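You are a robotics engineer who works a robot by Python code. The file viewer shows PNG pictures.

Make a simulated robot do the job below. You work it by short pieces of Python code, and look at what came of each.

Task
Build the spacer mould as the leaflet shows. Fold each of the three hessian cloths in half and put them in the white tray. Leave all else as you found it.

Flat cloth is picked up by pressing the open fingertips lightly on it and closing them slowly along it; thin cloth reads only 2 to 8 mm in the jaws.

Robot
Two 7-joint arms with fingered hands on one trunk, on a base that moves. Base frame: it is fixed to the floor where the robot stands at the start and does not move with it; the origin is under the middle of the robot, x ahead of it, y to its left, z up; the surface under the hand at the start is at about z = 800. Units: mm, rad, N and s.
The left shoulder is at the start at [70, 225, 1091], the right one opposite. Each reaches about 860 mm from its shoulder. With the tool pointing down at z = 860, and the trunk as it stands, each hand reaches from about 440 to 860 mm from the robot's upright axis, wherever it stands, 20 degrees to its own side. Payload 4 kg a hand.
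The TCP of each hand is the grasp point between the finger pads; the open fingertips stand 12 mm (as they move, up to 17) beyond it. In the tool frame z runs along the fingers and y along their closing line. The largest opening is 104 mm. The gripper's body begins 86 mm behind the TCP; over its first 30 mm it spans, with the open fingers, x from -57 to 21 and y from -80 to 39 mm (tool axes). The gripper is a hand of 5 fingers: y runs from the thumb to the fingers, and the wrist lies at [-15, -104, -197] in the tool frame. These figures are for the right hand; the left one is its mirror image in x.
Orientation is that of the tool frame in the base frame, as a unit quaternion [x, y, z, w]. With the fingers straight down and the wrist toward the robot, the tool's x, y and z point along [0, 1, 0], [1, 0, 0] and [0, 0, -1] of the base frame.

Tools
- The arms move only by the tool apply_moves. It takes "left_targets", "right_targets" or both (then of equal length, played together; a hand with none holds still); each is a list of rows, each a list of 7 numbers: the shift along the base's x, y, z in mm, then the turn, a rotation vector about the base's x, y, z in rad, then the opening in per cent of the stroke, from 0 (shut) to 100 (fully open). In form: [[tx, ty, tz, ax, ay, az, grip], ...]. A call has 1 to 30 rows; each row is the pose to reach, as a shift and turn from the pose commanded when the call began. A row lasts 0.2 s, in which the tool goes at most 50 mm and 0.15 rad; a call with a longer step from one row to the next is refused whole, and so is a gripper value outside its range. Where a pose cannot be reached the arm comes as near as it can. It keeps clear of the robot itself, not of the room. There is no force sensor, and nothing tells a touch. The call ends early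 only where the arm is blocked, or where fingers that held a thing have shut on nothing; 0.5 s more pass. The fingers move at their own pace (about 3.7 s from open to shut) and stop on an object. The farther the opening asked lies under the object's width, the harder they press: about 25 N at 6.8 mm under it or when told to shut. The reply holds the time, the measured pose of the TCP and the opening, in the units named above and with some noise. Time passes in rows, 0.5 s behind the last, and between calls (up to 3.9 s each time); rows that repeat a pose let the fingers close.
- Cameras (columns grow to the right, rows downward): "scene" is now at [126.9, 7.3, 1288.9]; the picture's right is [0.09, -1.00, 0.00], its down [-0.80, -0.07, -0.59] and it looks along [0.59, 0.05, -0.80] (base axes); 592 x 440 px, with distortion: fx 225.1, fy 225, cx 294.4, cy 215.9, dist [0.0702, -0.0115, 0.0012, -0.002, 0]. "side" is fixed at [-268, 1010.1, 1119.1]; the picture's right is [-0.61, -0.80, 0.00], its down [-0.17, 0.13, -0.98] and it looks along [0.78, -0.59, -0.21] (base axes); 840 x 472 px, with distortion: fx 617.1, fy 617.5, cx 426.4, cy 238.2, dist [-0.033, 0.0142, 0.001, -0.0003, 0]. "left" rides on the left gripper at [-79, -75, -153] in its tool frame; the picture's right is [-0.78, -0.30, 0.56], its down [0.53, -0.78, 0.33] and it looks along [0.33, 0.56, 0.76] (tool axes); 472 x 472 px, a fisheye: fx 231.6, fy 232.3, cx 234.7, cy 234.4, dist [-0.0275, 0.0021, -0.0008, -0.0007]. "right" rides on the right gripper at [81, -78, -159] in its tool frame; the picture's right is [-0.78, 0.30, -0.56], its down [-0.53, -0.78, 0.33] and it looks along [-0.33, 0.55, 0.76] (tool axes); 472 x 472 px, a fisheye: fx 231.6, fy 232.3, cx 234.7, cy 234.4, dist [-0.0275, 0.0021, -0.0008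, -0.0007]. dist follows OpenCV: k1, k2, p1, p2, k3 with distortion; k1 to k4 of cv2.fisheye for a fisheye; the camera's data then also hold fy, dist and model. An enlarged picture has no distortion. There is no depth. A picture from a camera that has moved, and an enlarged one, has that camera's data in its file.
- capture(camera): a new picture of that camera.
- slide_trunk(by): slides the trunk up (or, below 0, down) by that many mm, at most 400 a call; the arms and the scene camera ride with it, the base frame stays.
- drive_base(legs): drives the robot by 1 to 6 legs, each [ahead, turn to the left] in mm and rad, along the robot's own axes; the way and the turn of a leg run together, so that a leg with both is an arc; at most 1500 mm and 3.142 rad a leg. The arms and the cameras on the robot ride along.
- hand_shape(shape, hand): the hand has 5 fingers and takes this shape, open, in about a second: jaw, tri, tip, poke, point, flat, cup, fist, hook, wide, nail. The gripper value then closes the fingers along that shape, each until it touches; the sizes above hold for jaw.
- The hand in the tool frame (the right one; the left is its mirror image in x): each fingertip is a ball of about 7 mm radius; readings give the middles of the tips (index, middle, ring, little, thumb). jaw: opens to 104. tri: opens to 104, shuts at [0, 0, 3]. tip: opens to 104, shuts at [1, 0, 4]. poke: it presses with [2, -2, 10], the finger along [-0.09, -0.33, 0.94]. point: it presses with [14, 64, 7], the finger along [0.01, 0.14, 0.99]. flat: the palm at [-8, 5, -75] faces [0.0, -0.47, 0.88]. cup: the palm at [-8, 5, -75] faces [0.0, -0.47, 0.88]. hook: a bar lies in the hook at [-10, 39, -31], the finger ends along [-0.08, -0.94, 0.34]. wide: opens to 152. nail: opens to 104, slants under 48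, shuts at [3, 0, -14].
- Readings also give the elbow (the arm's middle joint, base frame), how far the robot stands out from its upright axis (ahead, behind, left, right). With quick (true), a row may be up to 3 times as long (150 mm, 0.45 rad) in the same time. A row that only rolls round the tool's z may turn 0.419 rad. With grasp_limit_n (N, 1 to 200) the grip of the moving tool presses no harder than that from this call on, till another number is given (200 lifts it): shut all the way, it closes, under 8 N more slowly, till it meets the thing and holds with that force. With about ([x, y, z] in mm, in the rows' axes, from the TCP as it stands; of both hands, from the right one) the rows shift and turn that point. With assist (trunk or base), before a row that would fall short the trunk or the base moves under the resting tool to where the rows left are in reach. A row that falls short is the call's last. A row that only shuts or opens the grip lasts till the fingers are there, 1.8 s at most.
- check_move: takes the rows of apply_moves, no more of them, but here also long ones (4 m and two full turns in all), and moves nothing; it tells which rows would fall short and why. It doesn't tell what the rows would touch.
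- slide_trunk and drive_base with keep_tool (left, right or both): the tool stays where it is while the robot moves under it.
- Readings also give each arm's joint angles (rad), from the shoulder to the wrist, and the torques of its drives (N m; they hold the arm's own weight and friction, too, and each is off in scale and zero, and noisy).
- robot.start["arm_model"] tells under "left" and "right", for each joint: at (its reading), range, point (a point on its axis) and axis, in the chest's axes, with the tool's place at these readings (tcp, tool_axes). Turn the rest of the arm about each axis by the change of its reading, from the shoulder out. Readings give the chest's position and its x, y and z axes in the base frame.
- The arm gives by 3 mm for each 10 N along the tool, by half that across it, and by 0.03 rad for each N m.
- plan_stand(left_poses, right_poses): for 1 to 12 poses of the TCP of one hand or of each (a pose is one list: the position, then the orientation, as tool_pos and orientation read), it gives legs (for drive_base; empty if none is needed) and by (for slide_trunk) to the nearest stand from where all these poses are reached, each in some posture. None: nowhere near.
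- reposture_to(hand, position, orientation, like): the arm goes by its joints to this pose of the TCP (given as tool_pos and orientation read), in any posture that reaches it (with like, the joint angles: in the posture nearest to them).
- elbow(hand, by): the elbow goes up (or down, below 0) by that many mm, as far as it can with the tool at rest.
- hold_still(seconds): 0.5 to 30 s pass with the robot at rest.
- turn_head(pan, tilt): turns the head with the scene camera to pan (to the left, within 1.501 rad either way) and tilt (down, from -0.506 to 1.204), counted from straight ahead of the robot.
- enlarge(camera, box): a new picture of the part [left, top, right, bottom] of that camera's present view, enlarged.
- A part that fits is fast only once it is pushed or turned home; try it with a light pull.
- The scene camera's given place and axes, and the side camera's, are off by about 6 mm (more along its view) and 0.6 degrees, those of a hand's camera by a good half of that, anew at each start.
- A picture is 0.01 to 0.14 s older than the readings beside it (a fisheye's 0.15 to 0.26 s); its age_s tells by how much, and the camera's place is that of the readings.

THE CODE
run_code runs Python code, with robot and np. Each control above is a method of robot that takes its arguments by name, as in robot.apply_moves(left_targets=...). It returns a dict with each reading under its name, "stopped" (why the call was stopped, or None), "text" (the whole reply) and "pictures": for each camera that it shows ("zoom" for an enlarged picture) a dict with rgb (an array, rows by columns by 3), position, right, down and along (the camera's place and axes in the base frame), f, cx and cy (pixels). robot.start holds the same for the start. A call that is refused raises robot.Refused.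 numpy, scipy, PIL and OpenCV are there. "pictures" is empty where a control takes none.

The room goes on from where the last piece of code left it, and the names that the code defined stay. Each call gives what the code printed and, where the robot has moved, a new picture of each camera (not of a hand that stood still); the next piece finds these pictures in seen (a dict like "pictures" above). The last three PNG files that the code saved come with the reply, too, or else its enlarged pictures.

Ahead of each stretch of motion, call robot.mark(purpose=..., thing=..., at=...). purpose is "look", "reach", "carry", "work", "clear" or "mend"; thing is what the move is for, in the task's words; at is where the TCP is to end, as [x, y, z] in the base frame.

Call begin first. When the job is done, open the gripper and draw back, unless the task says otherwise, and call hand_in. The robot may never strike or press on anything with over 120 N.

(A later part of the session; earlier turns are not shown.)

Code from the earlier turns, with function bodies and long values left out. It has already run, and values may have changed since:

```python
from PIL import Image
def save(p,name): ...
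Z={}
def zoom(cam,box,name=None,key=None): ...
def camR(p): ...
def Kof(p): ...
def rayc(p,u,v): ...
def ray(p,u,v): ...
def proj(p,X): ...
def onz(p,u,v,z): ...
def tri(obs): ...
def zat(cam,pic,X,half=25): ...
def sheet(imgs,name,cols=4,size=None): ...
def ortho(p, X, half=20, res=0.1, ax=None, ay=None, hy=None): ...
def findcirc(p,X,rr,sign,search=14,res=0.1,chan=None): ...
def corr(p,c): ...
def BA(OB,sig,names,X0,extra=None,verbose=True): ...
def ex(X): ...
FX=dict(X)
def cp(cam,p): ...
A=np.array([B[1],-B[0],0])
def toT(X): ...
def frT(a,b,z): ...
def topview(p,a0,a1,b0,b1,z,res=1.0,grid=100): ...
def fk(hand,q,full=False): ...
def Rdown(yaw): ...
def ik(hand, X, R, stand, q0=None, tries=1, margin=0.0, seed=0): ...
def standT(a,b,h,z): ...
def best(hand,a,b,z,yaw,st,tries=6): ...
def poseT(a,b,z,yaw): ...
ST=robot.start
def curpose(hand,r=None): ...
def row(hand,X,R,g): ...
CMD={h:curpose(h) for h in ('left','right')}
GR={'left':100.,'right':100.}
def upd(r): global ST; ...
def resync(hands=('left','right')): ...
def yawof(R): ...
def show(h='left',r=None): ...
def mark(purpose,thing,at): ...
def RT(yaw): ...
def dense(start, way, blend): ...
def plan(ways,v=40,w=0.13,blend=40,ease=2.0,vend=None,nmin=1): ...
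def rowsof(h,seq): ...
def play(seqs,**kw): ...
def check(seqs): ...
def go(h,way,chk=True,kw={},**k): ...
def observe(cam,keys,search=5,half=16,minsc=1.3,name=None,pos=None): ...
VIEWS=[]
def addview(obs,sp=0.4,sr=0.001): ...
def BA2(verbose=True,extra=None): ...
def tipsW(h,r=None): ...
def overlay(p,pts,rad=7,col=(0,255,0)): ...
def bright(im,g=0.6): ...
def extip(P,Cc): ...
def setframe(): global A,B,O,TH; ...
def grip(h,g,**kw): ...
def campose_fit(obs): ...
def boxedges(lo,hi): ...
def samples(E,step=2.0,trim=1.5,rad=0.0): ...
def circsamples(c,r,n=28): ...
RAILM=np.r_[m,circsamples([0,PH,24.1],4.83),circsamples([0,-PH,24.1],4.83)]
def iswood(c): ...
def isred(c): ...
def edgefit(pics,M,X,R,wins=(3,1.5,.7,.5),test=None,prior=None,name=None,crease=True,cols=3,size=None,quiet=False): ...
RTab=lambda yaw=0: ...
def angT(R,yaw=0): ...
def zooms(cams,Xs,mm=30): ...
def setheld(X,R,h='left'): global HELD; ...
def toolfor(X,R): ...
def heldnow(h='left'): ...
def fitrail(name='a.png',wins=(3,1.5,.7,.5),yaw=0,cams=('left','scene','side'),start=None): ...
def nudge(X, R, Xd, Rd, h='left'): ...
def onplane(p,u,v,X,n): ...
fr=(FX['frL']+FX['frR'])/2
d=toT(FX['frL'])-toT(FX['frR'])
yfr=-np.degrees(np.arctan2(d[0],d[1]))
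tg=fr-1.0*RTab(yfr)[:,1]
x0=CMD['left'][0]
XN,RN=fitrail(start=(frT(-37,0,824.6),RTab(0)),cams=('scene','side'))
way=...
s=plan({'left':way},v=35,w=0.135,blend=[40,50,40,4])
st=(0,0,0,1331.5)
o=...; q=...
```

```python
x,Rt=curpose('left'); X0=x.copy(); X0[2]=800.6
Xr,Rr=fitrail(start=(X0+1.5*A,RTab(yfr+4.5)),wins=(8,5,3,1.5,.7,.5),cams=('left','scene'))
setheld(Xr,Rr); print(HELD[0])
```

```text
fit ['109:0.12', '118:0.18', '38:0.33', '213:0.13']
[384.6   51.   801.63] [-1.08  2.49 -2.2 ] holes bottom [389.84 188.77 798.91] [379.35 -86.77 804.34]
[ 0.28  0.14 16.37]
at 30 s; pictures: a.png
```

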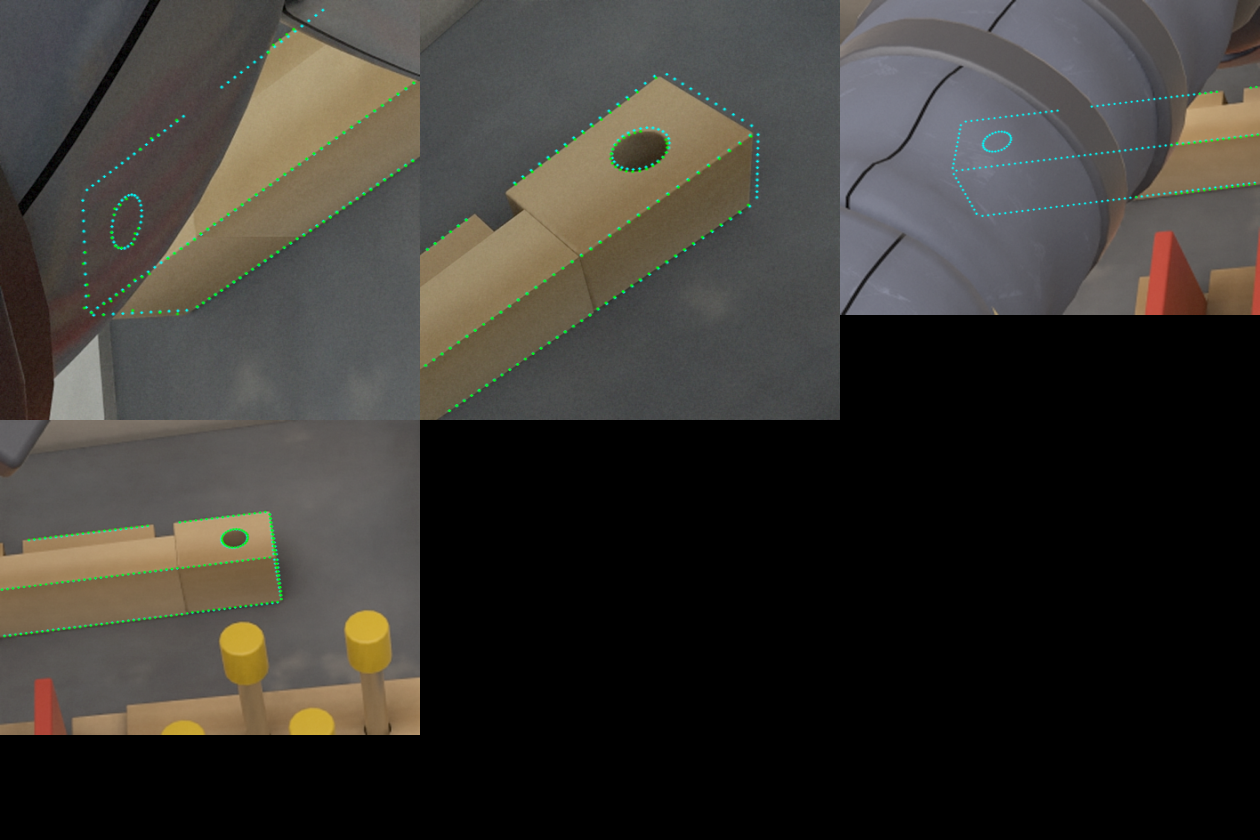

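```python
way=[(np.r_[tg[:2],925],RT(yfr),14),(frT(260,25,925),RT(-27),14),(frT(130,5,915),RT(-103),14),(frT(37,0.3,897),RT(-181),14),(frT(37,0.3,887),RT(-184.4),14)]
mark('carry','far rail of the spacer mould',frT(37,0.3,843))
r=go('left',way,v=35,w=0.138,blend=[40,50,40,4])
print(r['left_fingertips'])
x,Rt=curpose('left')
Xr,Rr=fitrail(start=(x+[0,0,-18.5],RTab(180)),wins=(10,6,3,1.5,.7,.5),yaw=180)
```

```text
29 rows: every row is in reach
left t 36.5 stop None T [ 37.11   0.63 888.  ] yaw -184.60 err [0.11 0.33 1.  ] [-0.09  0.07 -0.2 ] w 20.2 q [ 0.81  0.6  -1.18  1.47  1.51 -1.78 -2.13] elb [279.0, 396.0, 1141.0] chest [0.2, 0.3, 1331.9]
[[-6.8, 17.5, 3.3], [10.4, 18.8, 3.4], [27.2, 16.7, -0.1], [43.6, 16.3, -11.9], [0.5, -16.0, 2.9]]
fit ['77:0.31', '91:0.14', '170:0.07', '160:0.13', '105:0.19', '156:0.24']
[ 35.91  -1.8  870.54] [-1.18 -0.11 -1.6 ] holes bottom [  32.06 -139.61  873.37] [ 39.76 136.02 867.7 ]
at 36 s; pictures: scene, left, side, a.png
```

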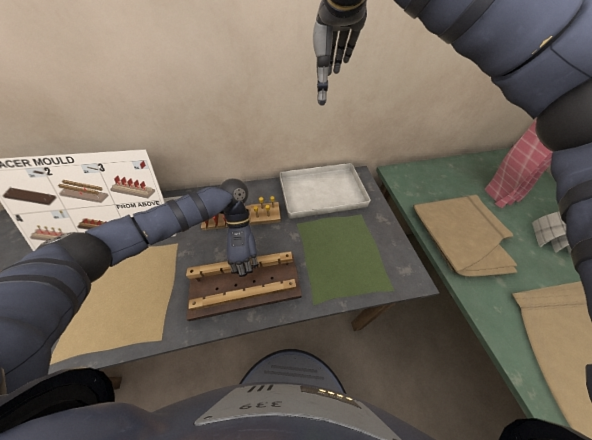

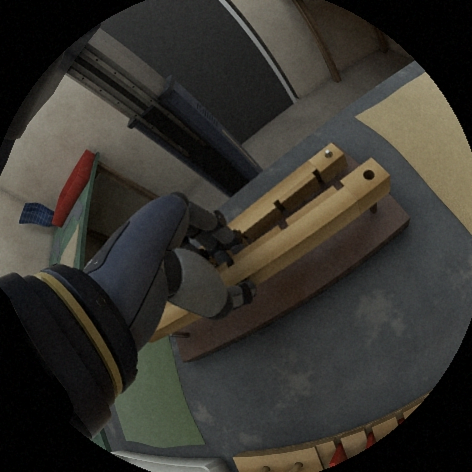

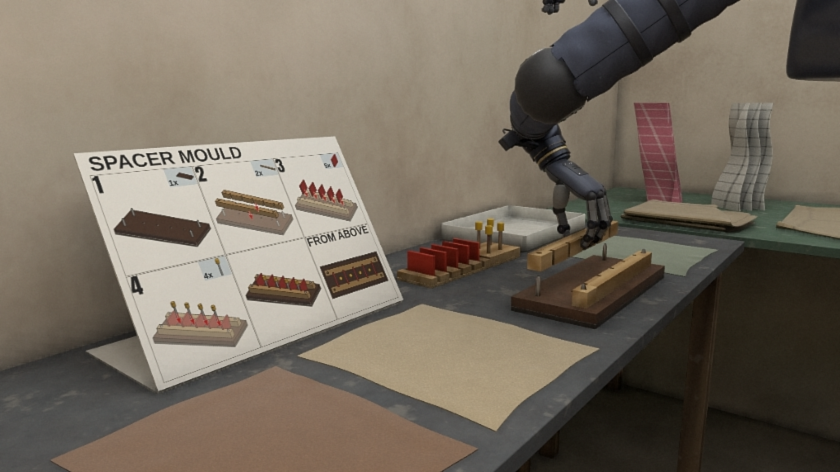

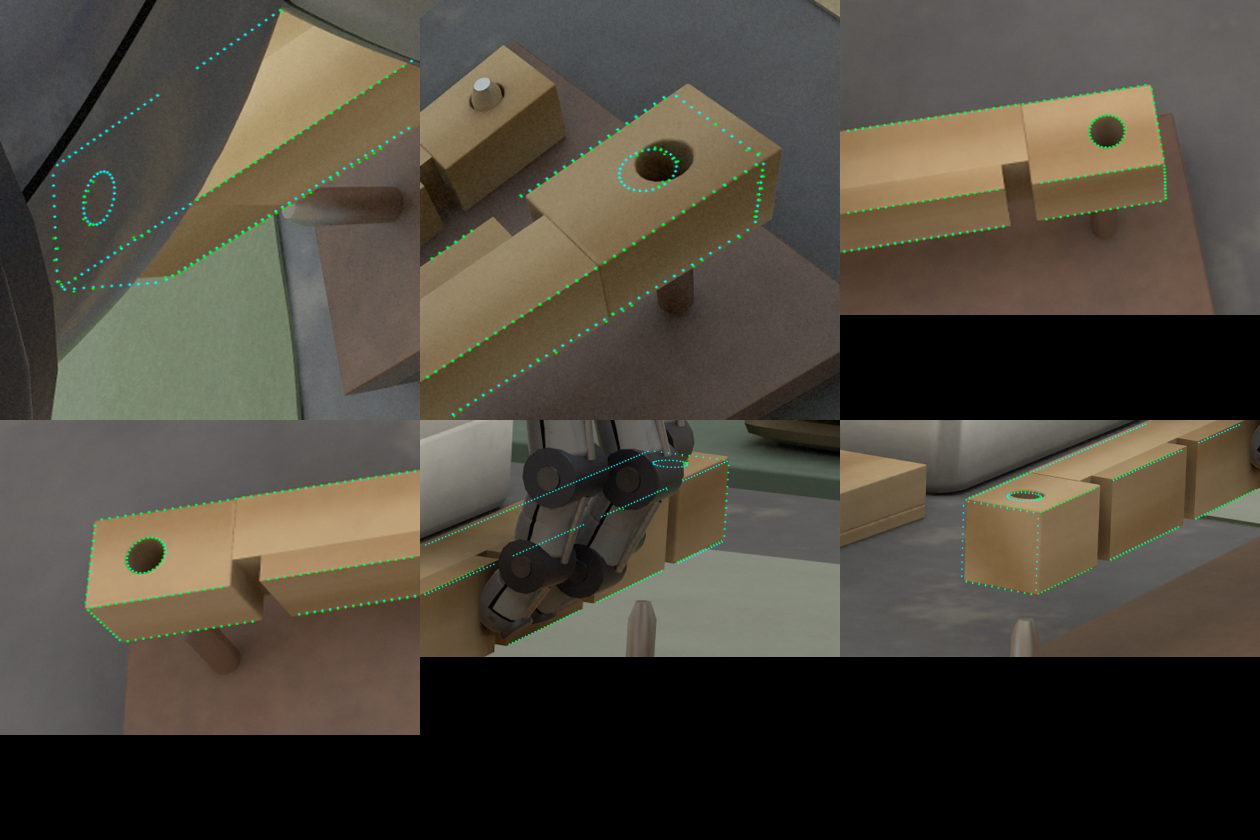

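```python
o=observe('left',['pNL','pFR','pFL','pNR','h1','h2','h3','h4','y1'],search=6,name='b.png')
```

```text
left pNL d(T) [2.74 3.56] R 2.17 sc 3.2
left pFR d(T) [1.59 4.55] R 1.44 sc 1.4
left pFL d(T) [-4.15 -1.14] R 1.82 sc 0.7
left pNR d(T) [-5.01 -0.18] R 1.42 sc 0.4
left h1 d(T) [0.68 3.7 ] R 4.06 sc 0.2
left h2 d(T) [5.48 2.45] R 5.51 sc 0.2
left h3 d(T) [ 5.25 -2.78] R 3.82 sc 0.3
left h4 d(T) [-3.58 -3.76] R 3.37 sc 0.3
at 36 s; pictures: b.png
```

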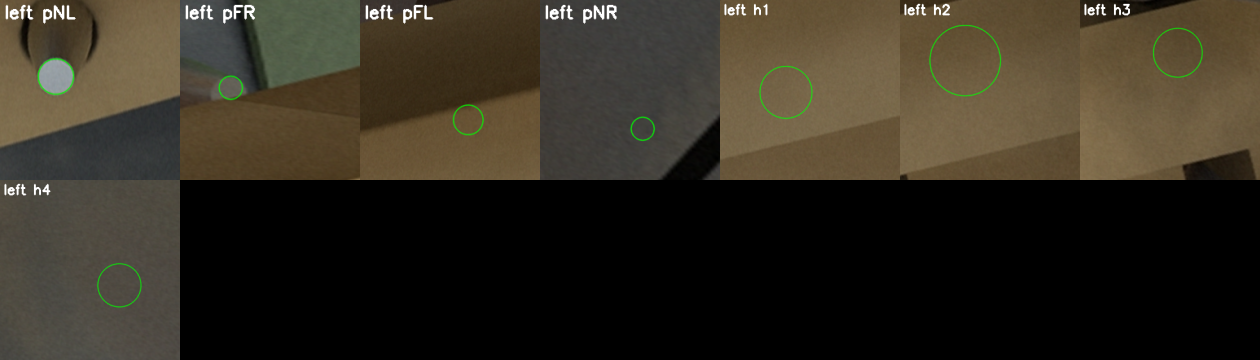

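```python
OB180=[x for x in o if x[1]=='pNL']
o=observe('scene',['pNL','pNR','h1','h2','h3','h4'],search=4)
Xr,Rr=fitrail(start=(Xr,Rr),yaw=180,cams=('scene','side'),name=None)
x1,R1=nudge(Xr,Rr,frT(36.97,0,858),RTab(180))
setheld(Xr,Rr)
r=go('left',[(x1,R1,14)],v=8,w=0.02,ease=1)
Xr,Rr=fitrail(yaw=180,cams=('scene','side'))
```

```text
scene pNL d(T) [0.16 0.15] R 2.18 sc 2.3
scene pNR d(T) [0.22 0.07] R 2.21 sc 3.0
scene h1 d(T) [0.11 0.  ] R 4.82 sc 2.3
scene h2 d(T) [0.13 0.02] R 4.84 sc 2.0
scene h3 d(T) [0.23 0.09] R 4.83 sc 1.9
scene h4 d(T) [0.13 0.04] R 4.83 sc 2.1
fit ['166:0.06', '164:0.05', '133:0.31', '226:0.25']
[ 35.34  -1.83 871.46] [-1.27 -0.01 -1.62] holes bottom [  31.44 -139.64  874.51] [ 39.23 135.98 868.42]
3 rows: every row is in reach
left t 37.5 stop None T [ 38.34   1.31 874.7 ] yaw -182.81 err [-0.24 -0.53  1.12] [-0.03  0.01 -0.03] w 20.2 q [ 0.79  0.58 -1.19  1.43  1.49 -1.77 -2.13] elb [279.0, 391.0, 1137.0] chest [0.4, 0.2, 1331.9]
fit ['167:0.05', '163:0.08', '138:0.30', '246:0.26']
[ 36.94  -0.88 857.92] [-0.01 -0.4   0.11] holes bottom [  37.21 -138.78  857.95] [ 36.67 137.02 857.89]
at 37 s; pictures: scene, left, side, a.png
```

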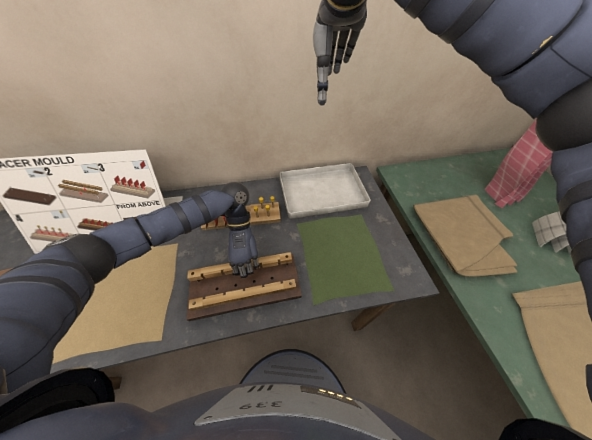

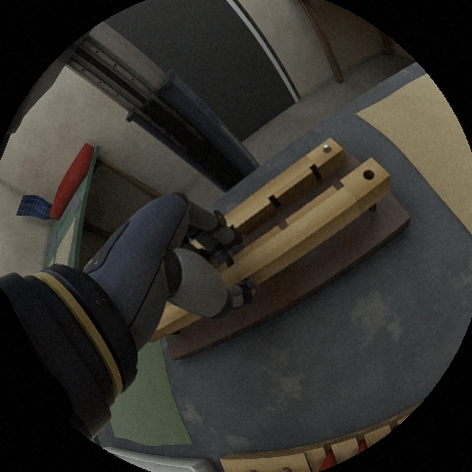

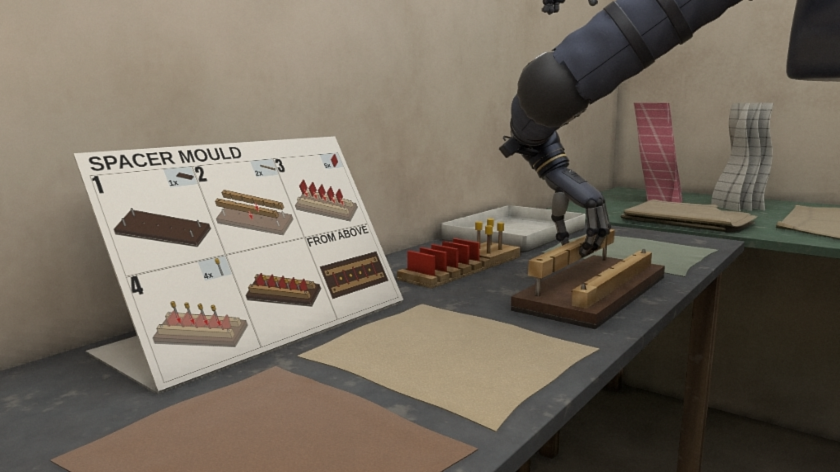

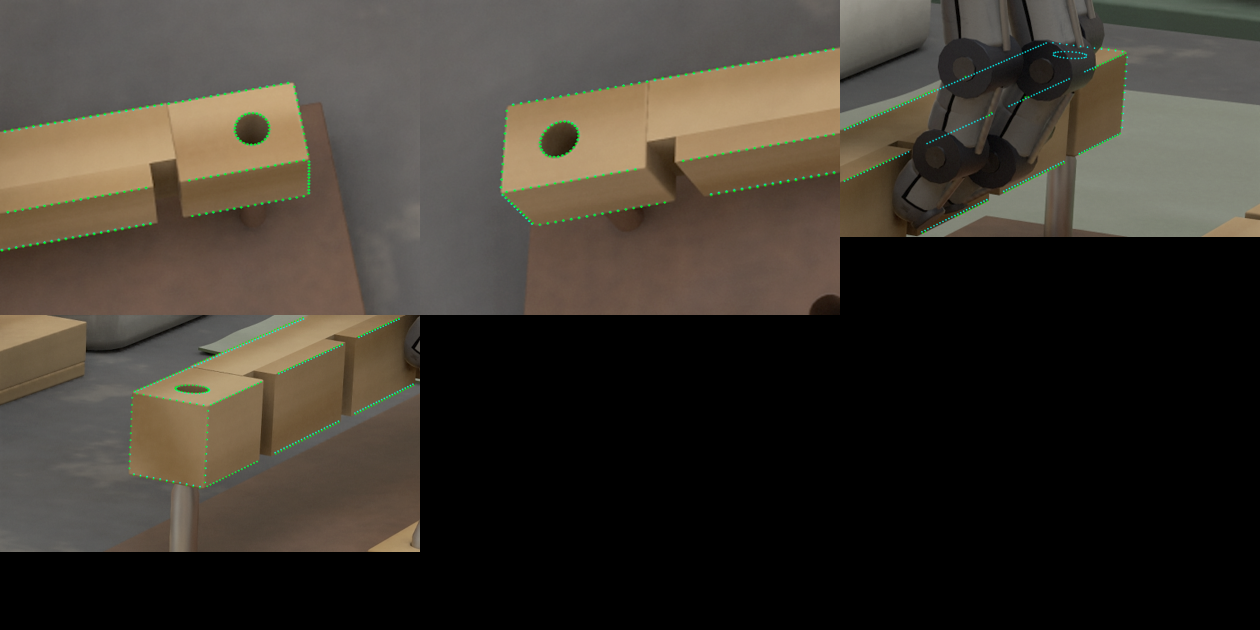

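```python
setheld(Xr,Rr)
x1,R1=nudge(Xr,Rr,frT(37.05,0.2,851),RTab(180)); x2,R2=nudge(Xr,Rr,frT(37.05,0.2,822.0),RTab(180))
r=go('left',[(x1,R1,14),(x2,R2,14)],v=[4,7],w=0.02,ease=1.5,blend=0)
RAILM[(RAILM[:,0]>11.9)&(np.abs(RAILM[:,1])<110),0]=12.7
Xr,Rr=fitrail(yaw=180,cams=('scene','side'))
```

```text
8 rows: every row is in reach
left t 39.3 stop None T [ 38.88   2.82 840.9 ] yaw -182.81 err [ 0.08 -0.09  3.25] [-0.15  0.09  0.08] w 21.1 q [ 0.76  0.54 -1.21  1.32  1.46 -1.72 -2.2 ] elb [278.0, 379.0, 1126.0] chest [-0.1, 0.1, 1332.0]
fit ['159:0.09', '153:0.11', '107:0.08', '185:0.11']
[ 38.15   0.67 824.56] [ 0.01 -0.65  0.02] holes bottom [  38.2  -137.23  824.54] [ 38.11 138.57 824.58]
at 39 s; pictures: scene, left, side, a.png
```

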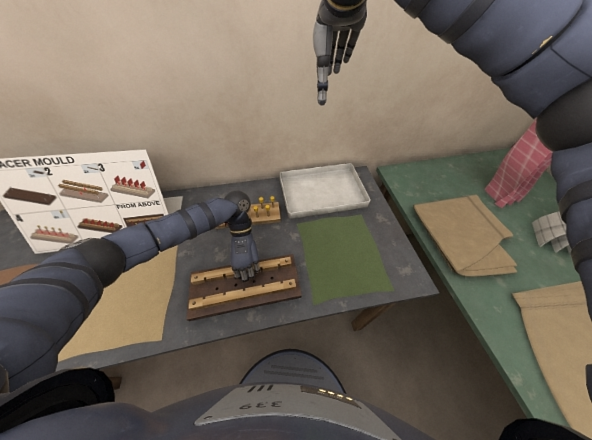

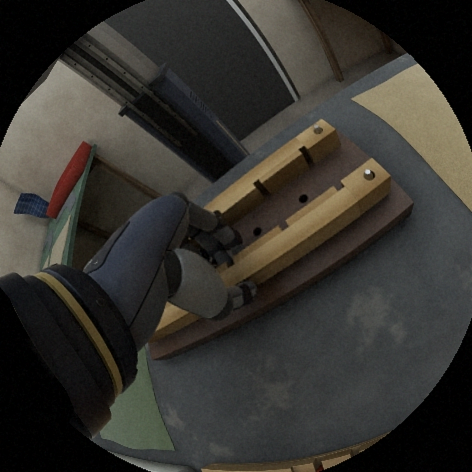

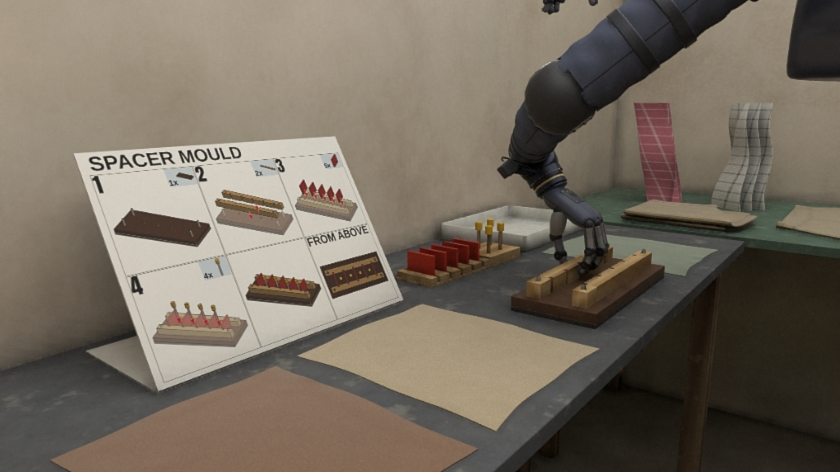

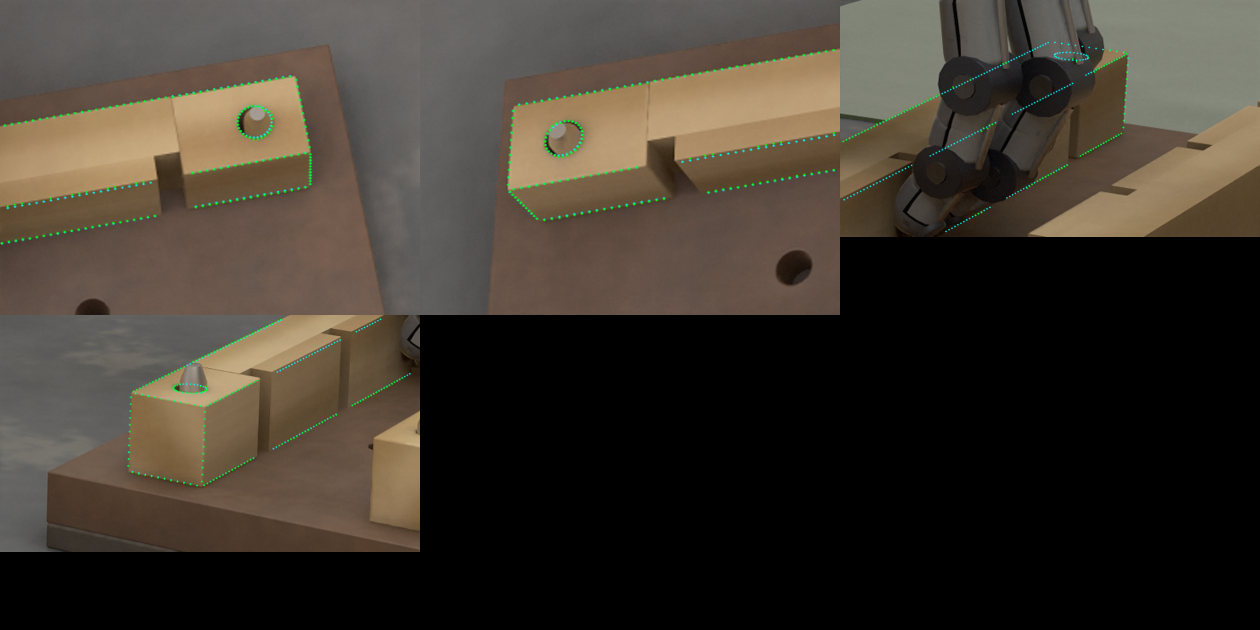

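```python
mark('clear','far rail of the spacer mould',frT(60,2,905))
x0,R0=CMD['left']
r=play({'left':[(x0+[0,0,1.5],R0,24),(x0+[0,0,2],R0,34),(x0+[0,0,2],R0,36)]}); show()
o=observe('left',['pNL','pFL','h1','h2'],search=7,name='b.png'); addview(o,0.7,.0015)
r=go('left',[(np.r_[x0[:2],885],R0,38),(frT(75,0,915),RT(-168),60)],v=30,blend=25)
o=observe('left',['pNL','pFL','pFR','h1','h2','h3','y1','y4'],search=7,name='c.png')
r=upd(robot.hand_shape(shape='tri',hand='left')); GR['left']=100; show(); print(r['left_fingertips'])
```

```text
left t 40.7 stop None T [ 39.05   2.67 840.6 ] yaw -182.81 err [ 0.24 -0.24  0.95] [-0.15  0.09  0.08] w 38.6 q [ 0.76  0.54 -1.2   1.32  1.46 -1.72 -2.2 ] elb [277.0, 380.0, 1126.0] chest [0.3, 0.2, 1331.9]
left pNL d(T) [1.19 2.96] R 2.15 sc 2.0
left pFL d(T) [1.01 2.89] R 2.19 sc 3.6
left h1 d(T) [1.32 3.08] R 4.85 sc 2.3
left h2 d(T) [1.36 3.28] R 4.84 sc 2.1
6 rows: every row is in reach
left t 42.3 stop None T [ 75.5   -0.12 916.5 ] yaw -167.90 err [ 0.5  -0.12  1.5 ] [0.06 0.1  0.1 ] w 59.9 q [ 0.83  0.62 -1.06  1.4   1.58 -1.76 -1.97] elb [281.0, 403.0, 1150.0] chest [0.3, 0.2, 1331.9]
left pNL d(T) [-0.84  0.77] R 2.21 sc 3.6
left pFL d(T) [-0.33  2.15] R 2.21 sc 4.1
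left pFR d(T) [0.39 3.34] R 1.58 sc 1.1
left h1 d(T) [0.77 1.27] R 4.90 sc 2.3
left h2 d(T) [1.9  1.04] R 4.89 sc 2.1
left h3 d(T) [3.15 0.91] R 4.87 sc 2.0
left y1 d(T) [4.64 5.3 ] R 7.28 sc 1.3
left y4 d(T) [ 0.13 -6.47] R 5.96 sc 0.4
left t 43.2 stop None T [ 75.24   0.06 916.1 ] yaw -167.90 err [0.24 0.06 1.1 ] [ 0.1  -0.06  0.1 ] w 96.1 q [ 0.82  0.62 -1.06  1.4   1.58 -1.76 -1.97] elb [281.0, 403.0, 1150.0] chest [0.3, 0.2, 1331.9]
[[-7.5, 57.6, 3.0], [8.0, 59.4, 4.9], [25.4, -7.4, -49.9], [35.7, -8.9, -57.3], [0.3, -60.1, 2.1]]
at 43 s; pictures: scene, left, side, b.png, c.png
```

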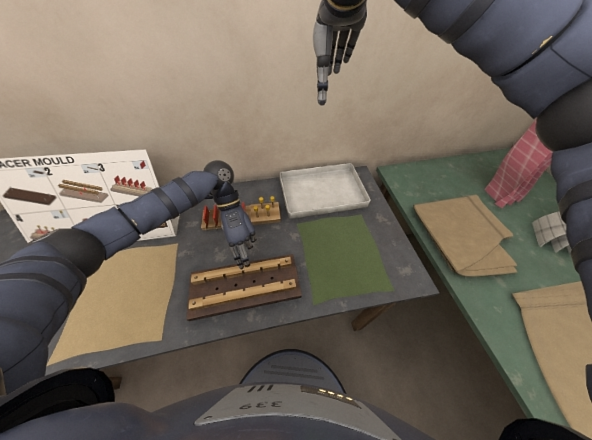

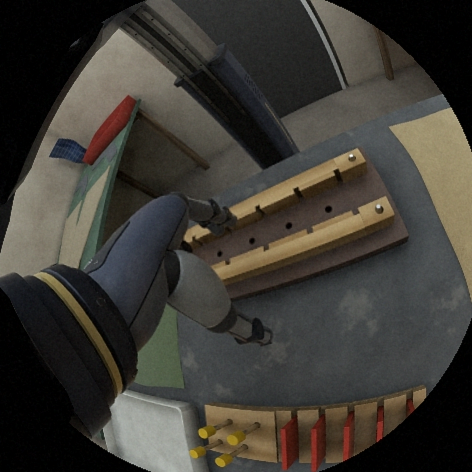

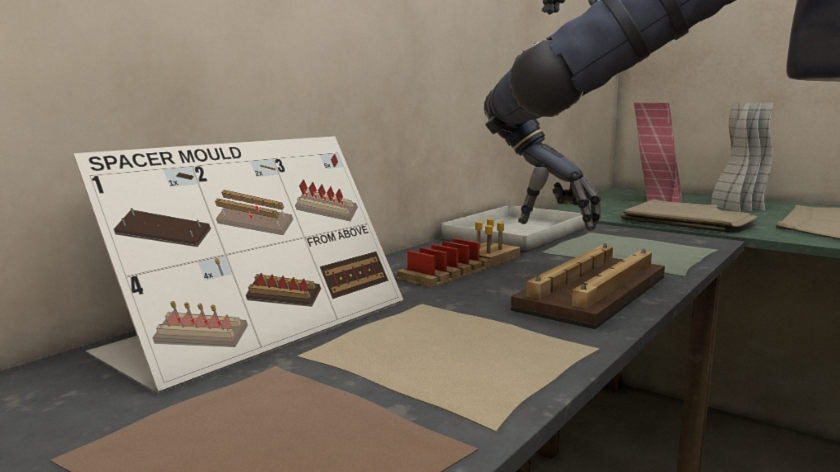

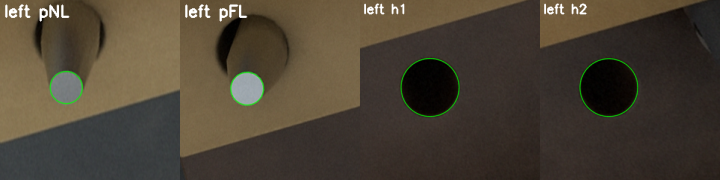

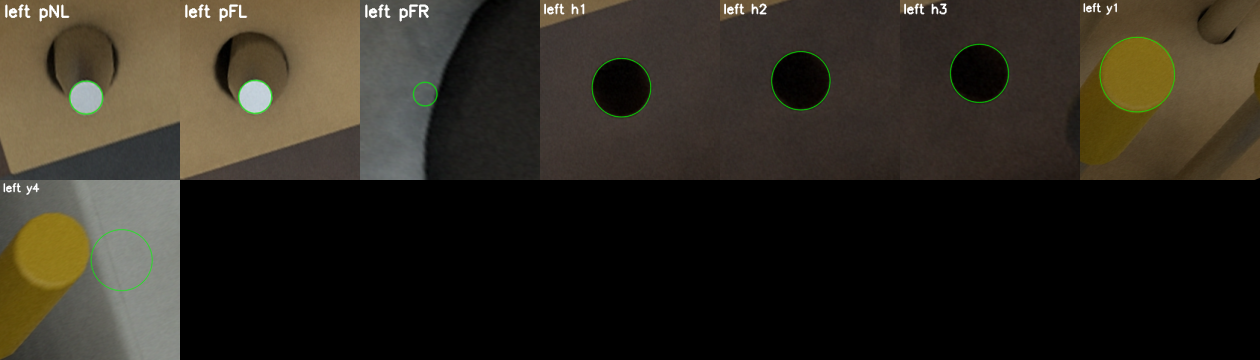

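```python
o=observe('left',['pNL','pFL','h1','h2','h3','h4','y1','y4'],search=7,name='c.png'); campose_fit(o); print(o[0][2]['age_s'])
XF,RF=fitrail(start=(frT(37.5,0.3,824.6),RTab(180)),yaw=180,cams=('scene','side'),name=None)
XN,RN=fitrail(start=(XN,RN),cams=('scene','side'),name=None)
```

```text
left pNL d(T) [0.88 3.57] R 2.19 sc 3.5
left pFL d(T) [0.76 3.46] R 2.19 sc 3.8
left h1 d(T) [1.   3.74] R 4.87 sc 2.3
left h2 d(T) [1.03 3.91] R 4.84 sc 2.1
left h3 d(T) [1.15 4.15] R 4.81 sc 2.2
left h4 d(T) [1.24 4.67] R 4.77 sc 2.2
left y1 d(T) [0.16 3.56] R 7.20 sc 1.2
left y4 d(T) [-0.64  4.32] R 7.02 sc 0.9
cam shift T [-0.16 -1.87 -0.11] rot [-0.35  0.15  0.1 ] cost 0.6
0.218
fit ['153:0.13', '153:0.11', '182:0.12', '195:0.11']
[ 38.16   0.6  824.55] [ 0.   -0.63  0.02] holes bottom [  38.2  -137.3   824.55] [ 38.11 138.5  824.56]
fit ['164:0.11', '170:0.07', '245:0.17', '257:0.07']
[-37.3    0.46 824.62] [-0.01  0.61  0.26] holes bottom [-37.93 138.36 824.6 ] [ -36.68 -137.44  824.63]
at 43 s; pictures: c.png
```

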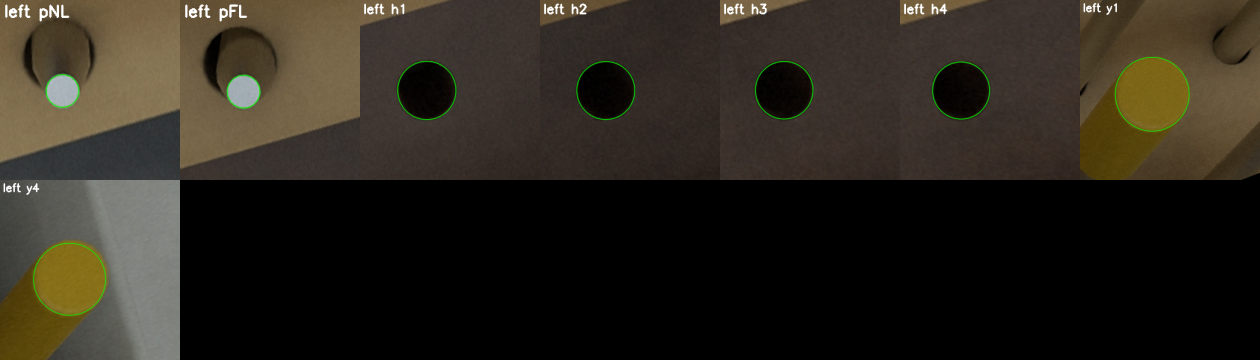

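```python
addview(o,0.6,.0015)
for i,v in enumerate(VIEWS): print(i,v['cam'],toT(v['pos'][0]),len(v['keys']),v['sp'],v['sr'])
```

```text
0 scene [-274.98  -94.61 1288.9 ] 13 0.2 0.0005
1 side [-377.26  978.28 1119.1 ] 12 0.01 1e-05
2 left [  23.76  173.45 1219.1 ] 11 0.4 0.001
3 right [ 124.97 -141.4  1231.8 ] 9 0.4 0.001
4 scene [-274.79  -94.66 1529.2 ] 14 0.2 0.0005
5 right [ 125.12 -141.23 1471.5 ] 12 0.4 0.001
6 left [  93.92 -104.27 1049.4 ] 11 0.4 0.001
7 left [  95.13 -102.95  973.5 ] 6 0.4 0.001
8 scene [-274.94  -94.83 1529.2 ] 10 0.2 0.0005
9 left [ 52.35 -38.62 973.5 ] 8 0.4 0.001
10 left [ 301.68  -17.94 1025.6 ] 3 0.7 0.0015
11 left [118.94  75.31 995.3 ] 4 0.7 0.0015
12 left [ 131.61   93.31 1070.  ] 6 0.6 0.0015
at 43 s; pictures: none, as the robot has not moved
```

```python
for i in (6,10): VIEWS[i]['sp']=2.5; VIEWS[i]['sr']=.004
V=BA2(extra=extip); setframe()
XF,RF=fitrail(start=(frT(38,0.5,824.6),RTab(180)),yaw=180,cams=('scene','side'),name=None)
XN,RN=fitrail(start=(frT(-37.3,.4,824.6),RTab(0)),cams=('scene','side'),name=None)
ZR=XN[2]+24.1
ims=[]
for bb in (112,0,-112):
    q=zooms(['scene'],[frT(0,bb,ZR)],mm=50)[0]; ims.append(topview(q,-55,55,bb-30,bb+30,ZR,0.125,0))
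sheet([bright(i,.8) for i in ims],'a.png',cols=3)
ims=[]
for bb in (112,56,0):
    q=zooms(['left'],[frT(0,bb,ZR)],mm=50)[0]; ims.append(topview(q,-55,55,bb-30,bb+30,ZR,0.125,0))
sheet([bright(i,.8) for i in ims],'b.png',cols=3)
q=zooms(['side'],[frT(25,100,ZR-8)],mm=22)[0]; Image.fromarray(bright(q['rgb'])).save('c.png')
```

```text
scene [-0.85  1.08 12.03] [ 0.45 -0.54  0.21] sd [0.81 0.75 0.9 ] [0.05 0.07 0.08]
side [ 0.59 -1.99 -3.66] [ 0.4   0.37 -0.22] sd [1.86 1.29 1.7 ] [0.06 0.09 0.08]
left [ -2.12   2.1  -14.05] [-0.07 -0.12  0.16] sd [0.43 0.37 0.56] [0.07 0.05 0.07]
right [ 0.26 -1.82 10.65] [ 0.21  0.06 -0.01] sd [0.75 0.7  0.81] [0.08 0.08 0.09]
frL [401.36 189.45 824.64] sd [0.58 0.54 0.65]
frR [368.88 -84.29 824.63] sd [0.46 0.53 0.65]
h1 [  0.55  85.24 823.35] sd [0.31 0.36 0.64]
h2 [  0.51  29.3  823.35] sd [0.31 0.35 0.64]
h3 [  0.39 -26.59 823.34] sd [0.33 0.35 0.64]
h4 [  0.31 -82.53 823.33] sd [0.37 0.37 0.65]
nrL [168.39 117.35 824.58] sd [0.33 0.33 0.64]
nrR [ 169.75 -158.26  824.57] sd [0.41 0.4  0.65]
pFL [ 37.57 139.11 855.48] sd [0.32 0.35 0.64]
pFR [  37.18 -136.6   855.44] sd [0.41 0.37 0.64]
pNL [-36.33 139.23 855.47] sd [0.35 0.41 0.64]
pNR [ -36.67 -136.43  855.44] sd [0.45 0.42 0.64]
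y1 [249.63 -60.34 877.26] sd [0.35 0.39 0.63]
y4 [ 285.74 -125.62  877.34] sd [0.42 0.46 0.64]
cost 24.864466645040853 n 492
 view scene [-0.02 -0.07  0.01] [-0.01 -0.   -0.01]
 view left [-0.34 -0.16 -0.04] [-0.08 -0.02  0.05]
 view right [ 0.25 -0.07 -0.08] [ 0.02 -0.01  0.01]
 view scene [0.01 0.04 0.  ] [ 0.01 -0.    0.01]
 view right [-0.25  0.04  0.1 ] [-0.01  0.01 -0.01]
 view left [ 0.14  0.06 -0.12] [ 0.04 -0.04 -0.03]
 view left [0.02 0.23 0.08] [ 0.03 -0.01  0.  ]
 view scene [ 0.01  0.03 -0.01] [ 0. -0.  0.]
 view left [0.26 0.22 0.09] [ 0.06 -0.   -0.01]
 view left [-0.6  -0.32 -1.78] [ 0.01 -0.07  0.09]
 view left [-0.59 -0.03 -0.18] [-0.01  0.06 -0.04]
 view left [-0.66 -0.08 -0.2 ] [-0.    0.13 -0.04]
[365.06 175.66 823.34] 15.97289160692942
fit ['153:0.11', '155:0.10', '181:0.10', '195:0.10']
[ 38.15   0.58 824.3 ] [ 0.01 -0.67  0.02] holes bottom [  38.2  -137.32  824.27] [ 38.11 138.48 824.33]
fit ['164:0.09', '170:0.11', '242:0.13', '258:0.08']
[-37.33   0.36 824.32] [0.02 0.64 0.26] holes bottom [-37.96 138.26 824.37] [ -36.7  -137.53  824.27]
at 43 s; pictures: a.png, b.png, c.png
```

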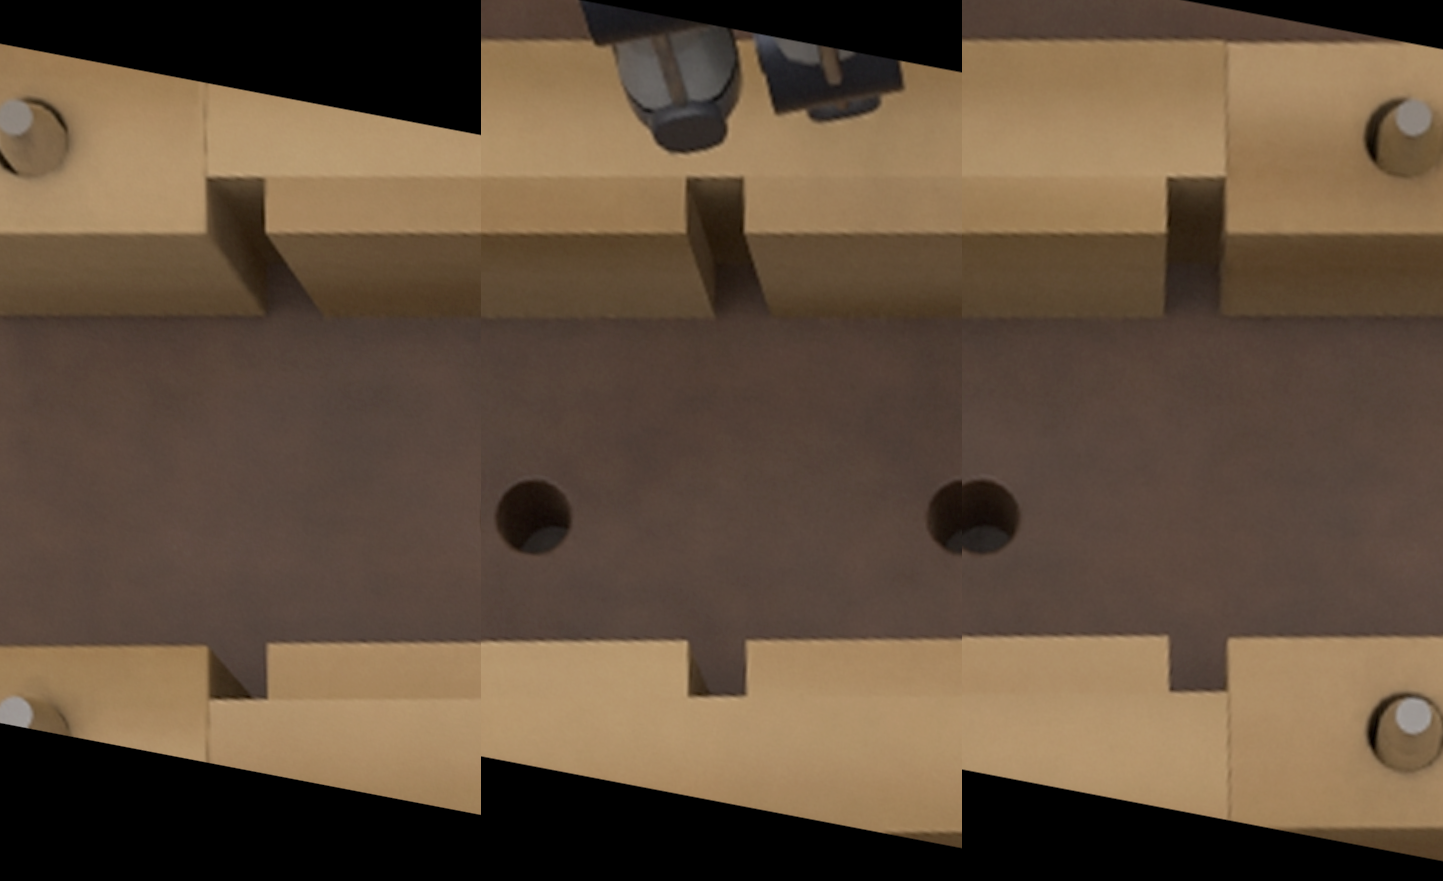

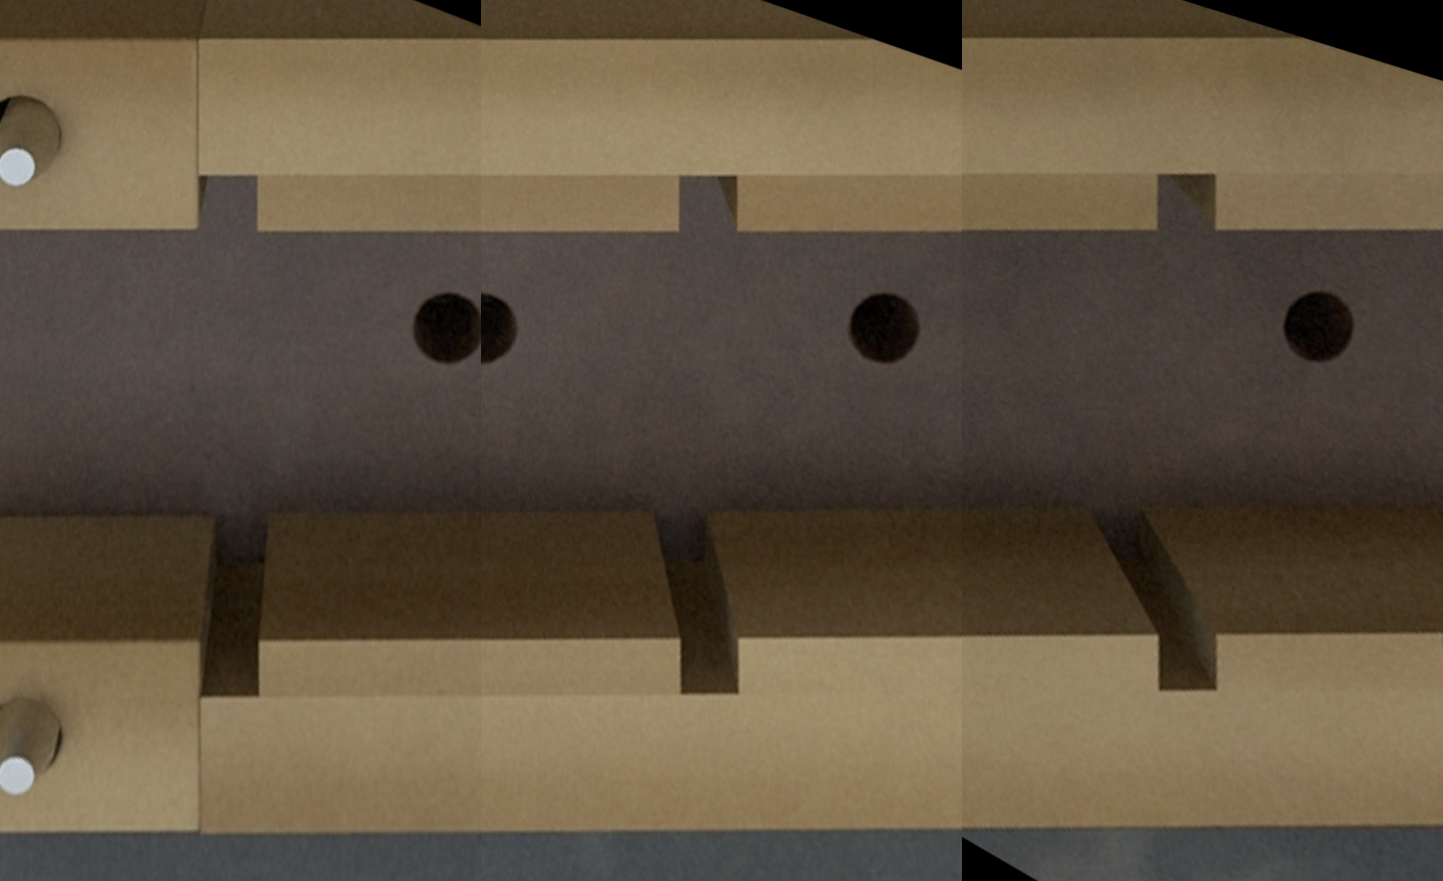

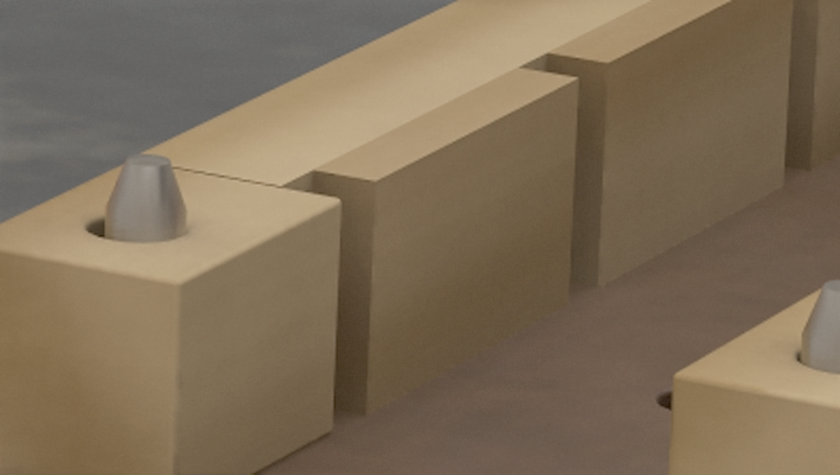

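```python
RAILM[RAILM[:,0]>12.5,0]=12.05
m_=(np.abs(RAILM[:,1])<115)&(RAILM[:,2]<0.01); RAILM[m_,2]=-0.7
def platemodel(w,t,h,r=0.7,zmin=None):
    # frame: x along the width, y across the thickness, z up; origin in the middle of the bottom
    M=samples(boxedges([-w/2+r,-t/2+r,r],[w/2-r,t/2-r,h-r]),step=1.5,trim=0.8,rad=r)
    return M if zmin is None else M[M[:,2]>zmin]
old=[cp('scene',Z['sc_pl']),cp('side',Z['side_pl']),cp('left',Z['l_pl'])]
def sil_res(pics,M,X,R):
    return edgefit(pics,M,X,R,wins=(2,1,.6),test=isred,quiet=True)
P0=[frT(279.0,121.6-34*k,805.5)+A*(-2.0*k) for k in range(5)]
import io,contextlib
for w,t in [(61,6),(62,6),(60,6),(61,5.6),(61,6.4),(61.5,6)]:
    X,R=edgefit(old,platemodel(w,t,48,zmin=14),P0[0],RTab(-3.4),wins=(3,1.5,.7,.5),test=isred); print(w,t,toT(X),angT(R))
PLP=[]
for k in range(5):
    X,R=edgefit(old,platemodel(61.3,6,48,zmin=14),P0[k],RTab(-3.4),wins=(3,1.5,.7,.5),test=isred,name='a.png' if k==4 else None,prior=(3,.02)); print(toT(X),angT(R)); PLP.append((X,R))
```

```text
fit ['83:0.06', '71:0.04', '76:0.08']
61 6 [280.61 122.03 805.88] [-0.24  0.16 -3.63]
fit ['84:0.06', '84:0.04', '77:0.21']
62 6 [280.27 121.86 805.8 ] [-0.2   0.05 -3.3 ]
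fit ['83:0.26', '63:0.04', '76:0.07']
60 6 [281.06 121.91 805.89] [-0.4   0.15 -3.61]
fit ['83:0.11', '72:0.05', '77:0.08']
61 5.6 [280.83 121.92 805.9 ] [-0.23  0.13 -3.49]
fit ['84:0.07', '84:0.09', '70:0.33']
61 6.4 [280.37 122.11 805.73] [ 0.26 -0.05 -3.2 ]
fit ['84:0.08', '84:0.06', '78:0.10']
61.5 6 [280.37 121.87 805.85] [-0.37  0.11 -3.44]
fit ['83:0.09', '73:0.05', '76:0.07']
[280.49 121.95 805.86] [-0.31  0.14 -3.55]
fit ['83:0.05', '68:0.06', '76:0.16']
[278.36  88.05 805.8 ] [-0.16  0.15 -3.49]
fit ['83:0.04', '70:0.07', '80:0.17']
[276.35  54.24 805.76] [ 0.06  0.09 -3.37]
fit ['82:0.05', '69:0.07', '79:0.14']
[274.3   20.37 805.74] [ 0.19  0.05 -3.29]
fit ['80:0.03', '69:0.03', '67:0.07']
[272.29 -13.57 805.74] [ 0.18 -0.04 -3.22]
at 43 s; pictures: none, as the robot has not moved
```

```python
PLM=platemodel(61.2,6,48)
X5,R5=PLP[4]; yp=-93.4
tg=X5+2.0*RTab(-3.4)[:,0]; tg[2]=878
mark('reach','red plate of the spacer mould',np.r_[tg[:2],848.5])
r=go('left',[(np.r_[tg[:2],918],RT(yp),18),(tg,RT(yp),16)],v=[20,16],w=0.1,blend=25)
print(r['left_fingertips'])
q=zooms(['side','scene'],[tg+[0,0,5]],mm=55); sheet([bright(i['rgb']) for i in q],'a.png',cols=2)
```

```text
18 rows: every row is in reach
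left t 47.2 stop None T [273.83 -13.75 879.  ] yaw -93.34 err [-0.45 -0.06  1.  ] [0.22 0.14 0.06] w 17.6 q [ 0.93  0.42 -0.83  0.63  1.55 -1.22 -1.48] elb [325.0, 347.0, 1159.0] chest [0.3, 0.2, 1330.9]
[[-9.0, 14.8, 4.7], [8.8, 15.6, 3.3], [25.0, -7.0, -55.1], [37.6, -8.1, -60.9], [0.0, -16.6, 2.9]]
at 47 s; pictures: scene, left, side, a.png
```

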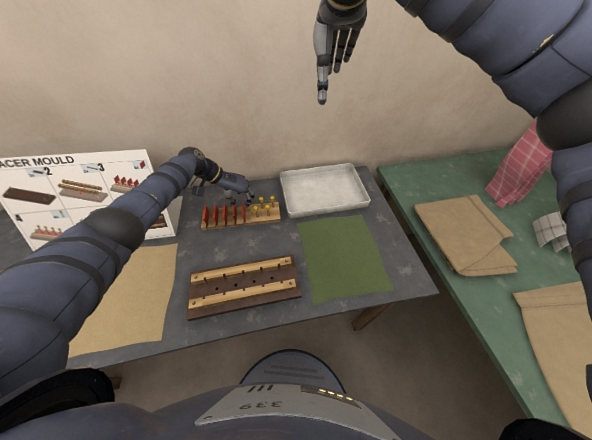

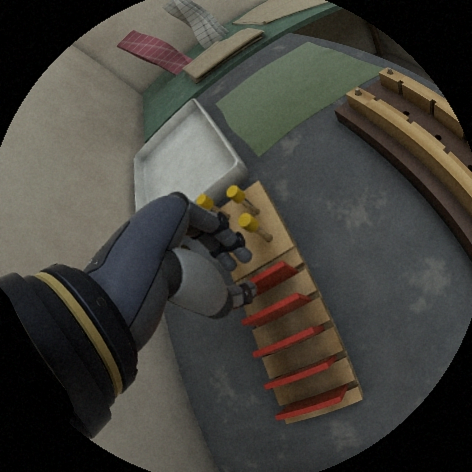

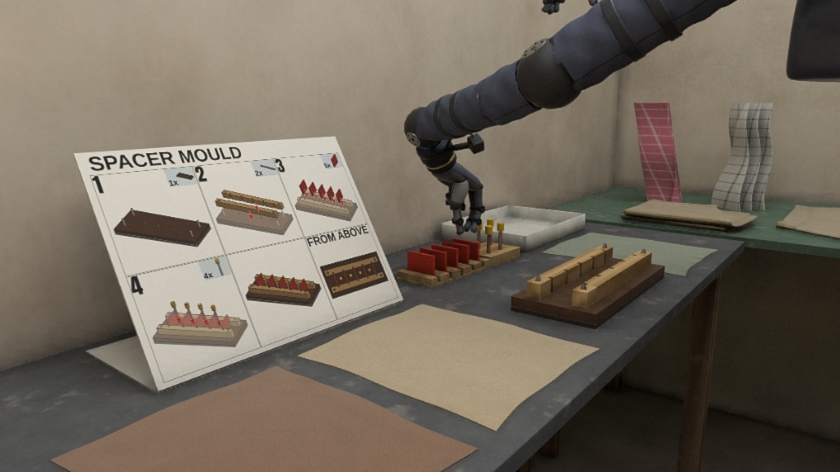

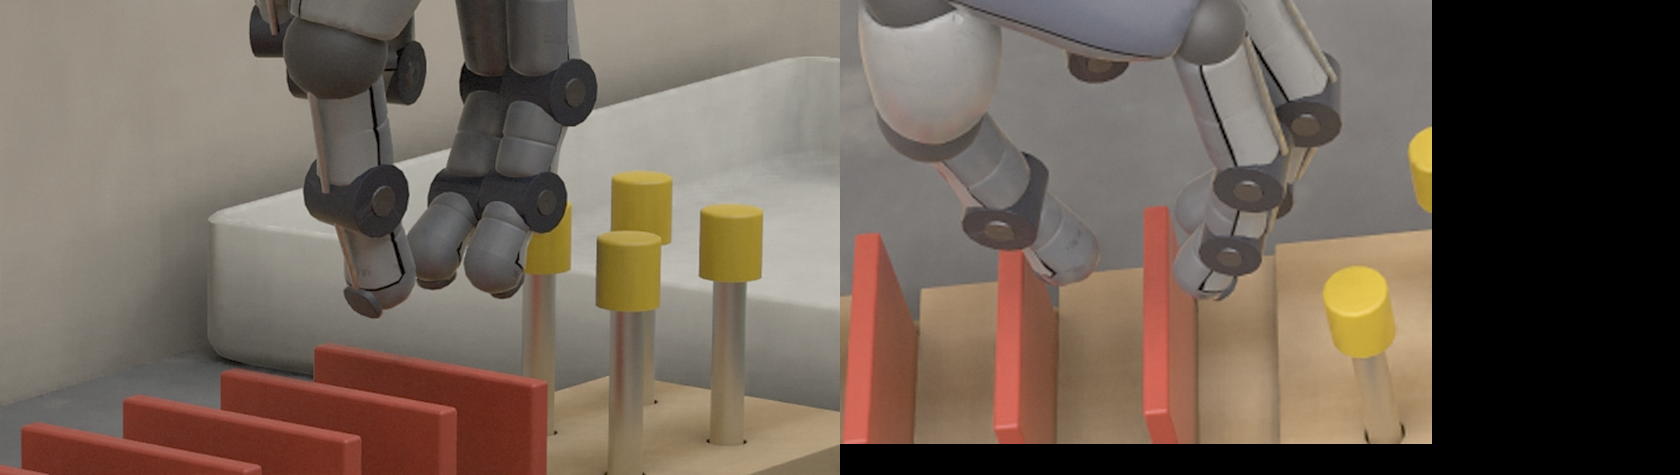

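```python
x,Rt=curpose('left')
for nm,a,b in [('idx dip',(546,202),(391,254)),('idx pip',(574,91),(408,188)),('thumb ip',(384,200),(160,229))]:
    X,e=tri([(q[0],*a),(q[1],*b)]); print(nm,Rt.T@(X-x),toT(X),e)
print(toT(FX['y1']))
tp=tipsW('left'); sheet([overlay(dict(i,rgb=bright(i['rgb'])),tp[[0,1,4]]) for i in q],'a.png',cols=2)
```

```text
idx dip [-16.79  22.98 -10.07] [255.74 -35.75 889.  ] [0.04 0.04]
idx pip [-18.86  30.34 -34.62] [253.28 -43.08 913.52] [0.03 0.03]
thumb ip [ -8.96 -26.97 -16.91] [266.48  13.63 896.04] [0.02 0.02]
[249.27 -61.36 877.26]
at 47 s; pictures: a.png
```

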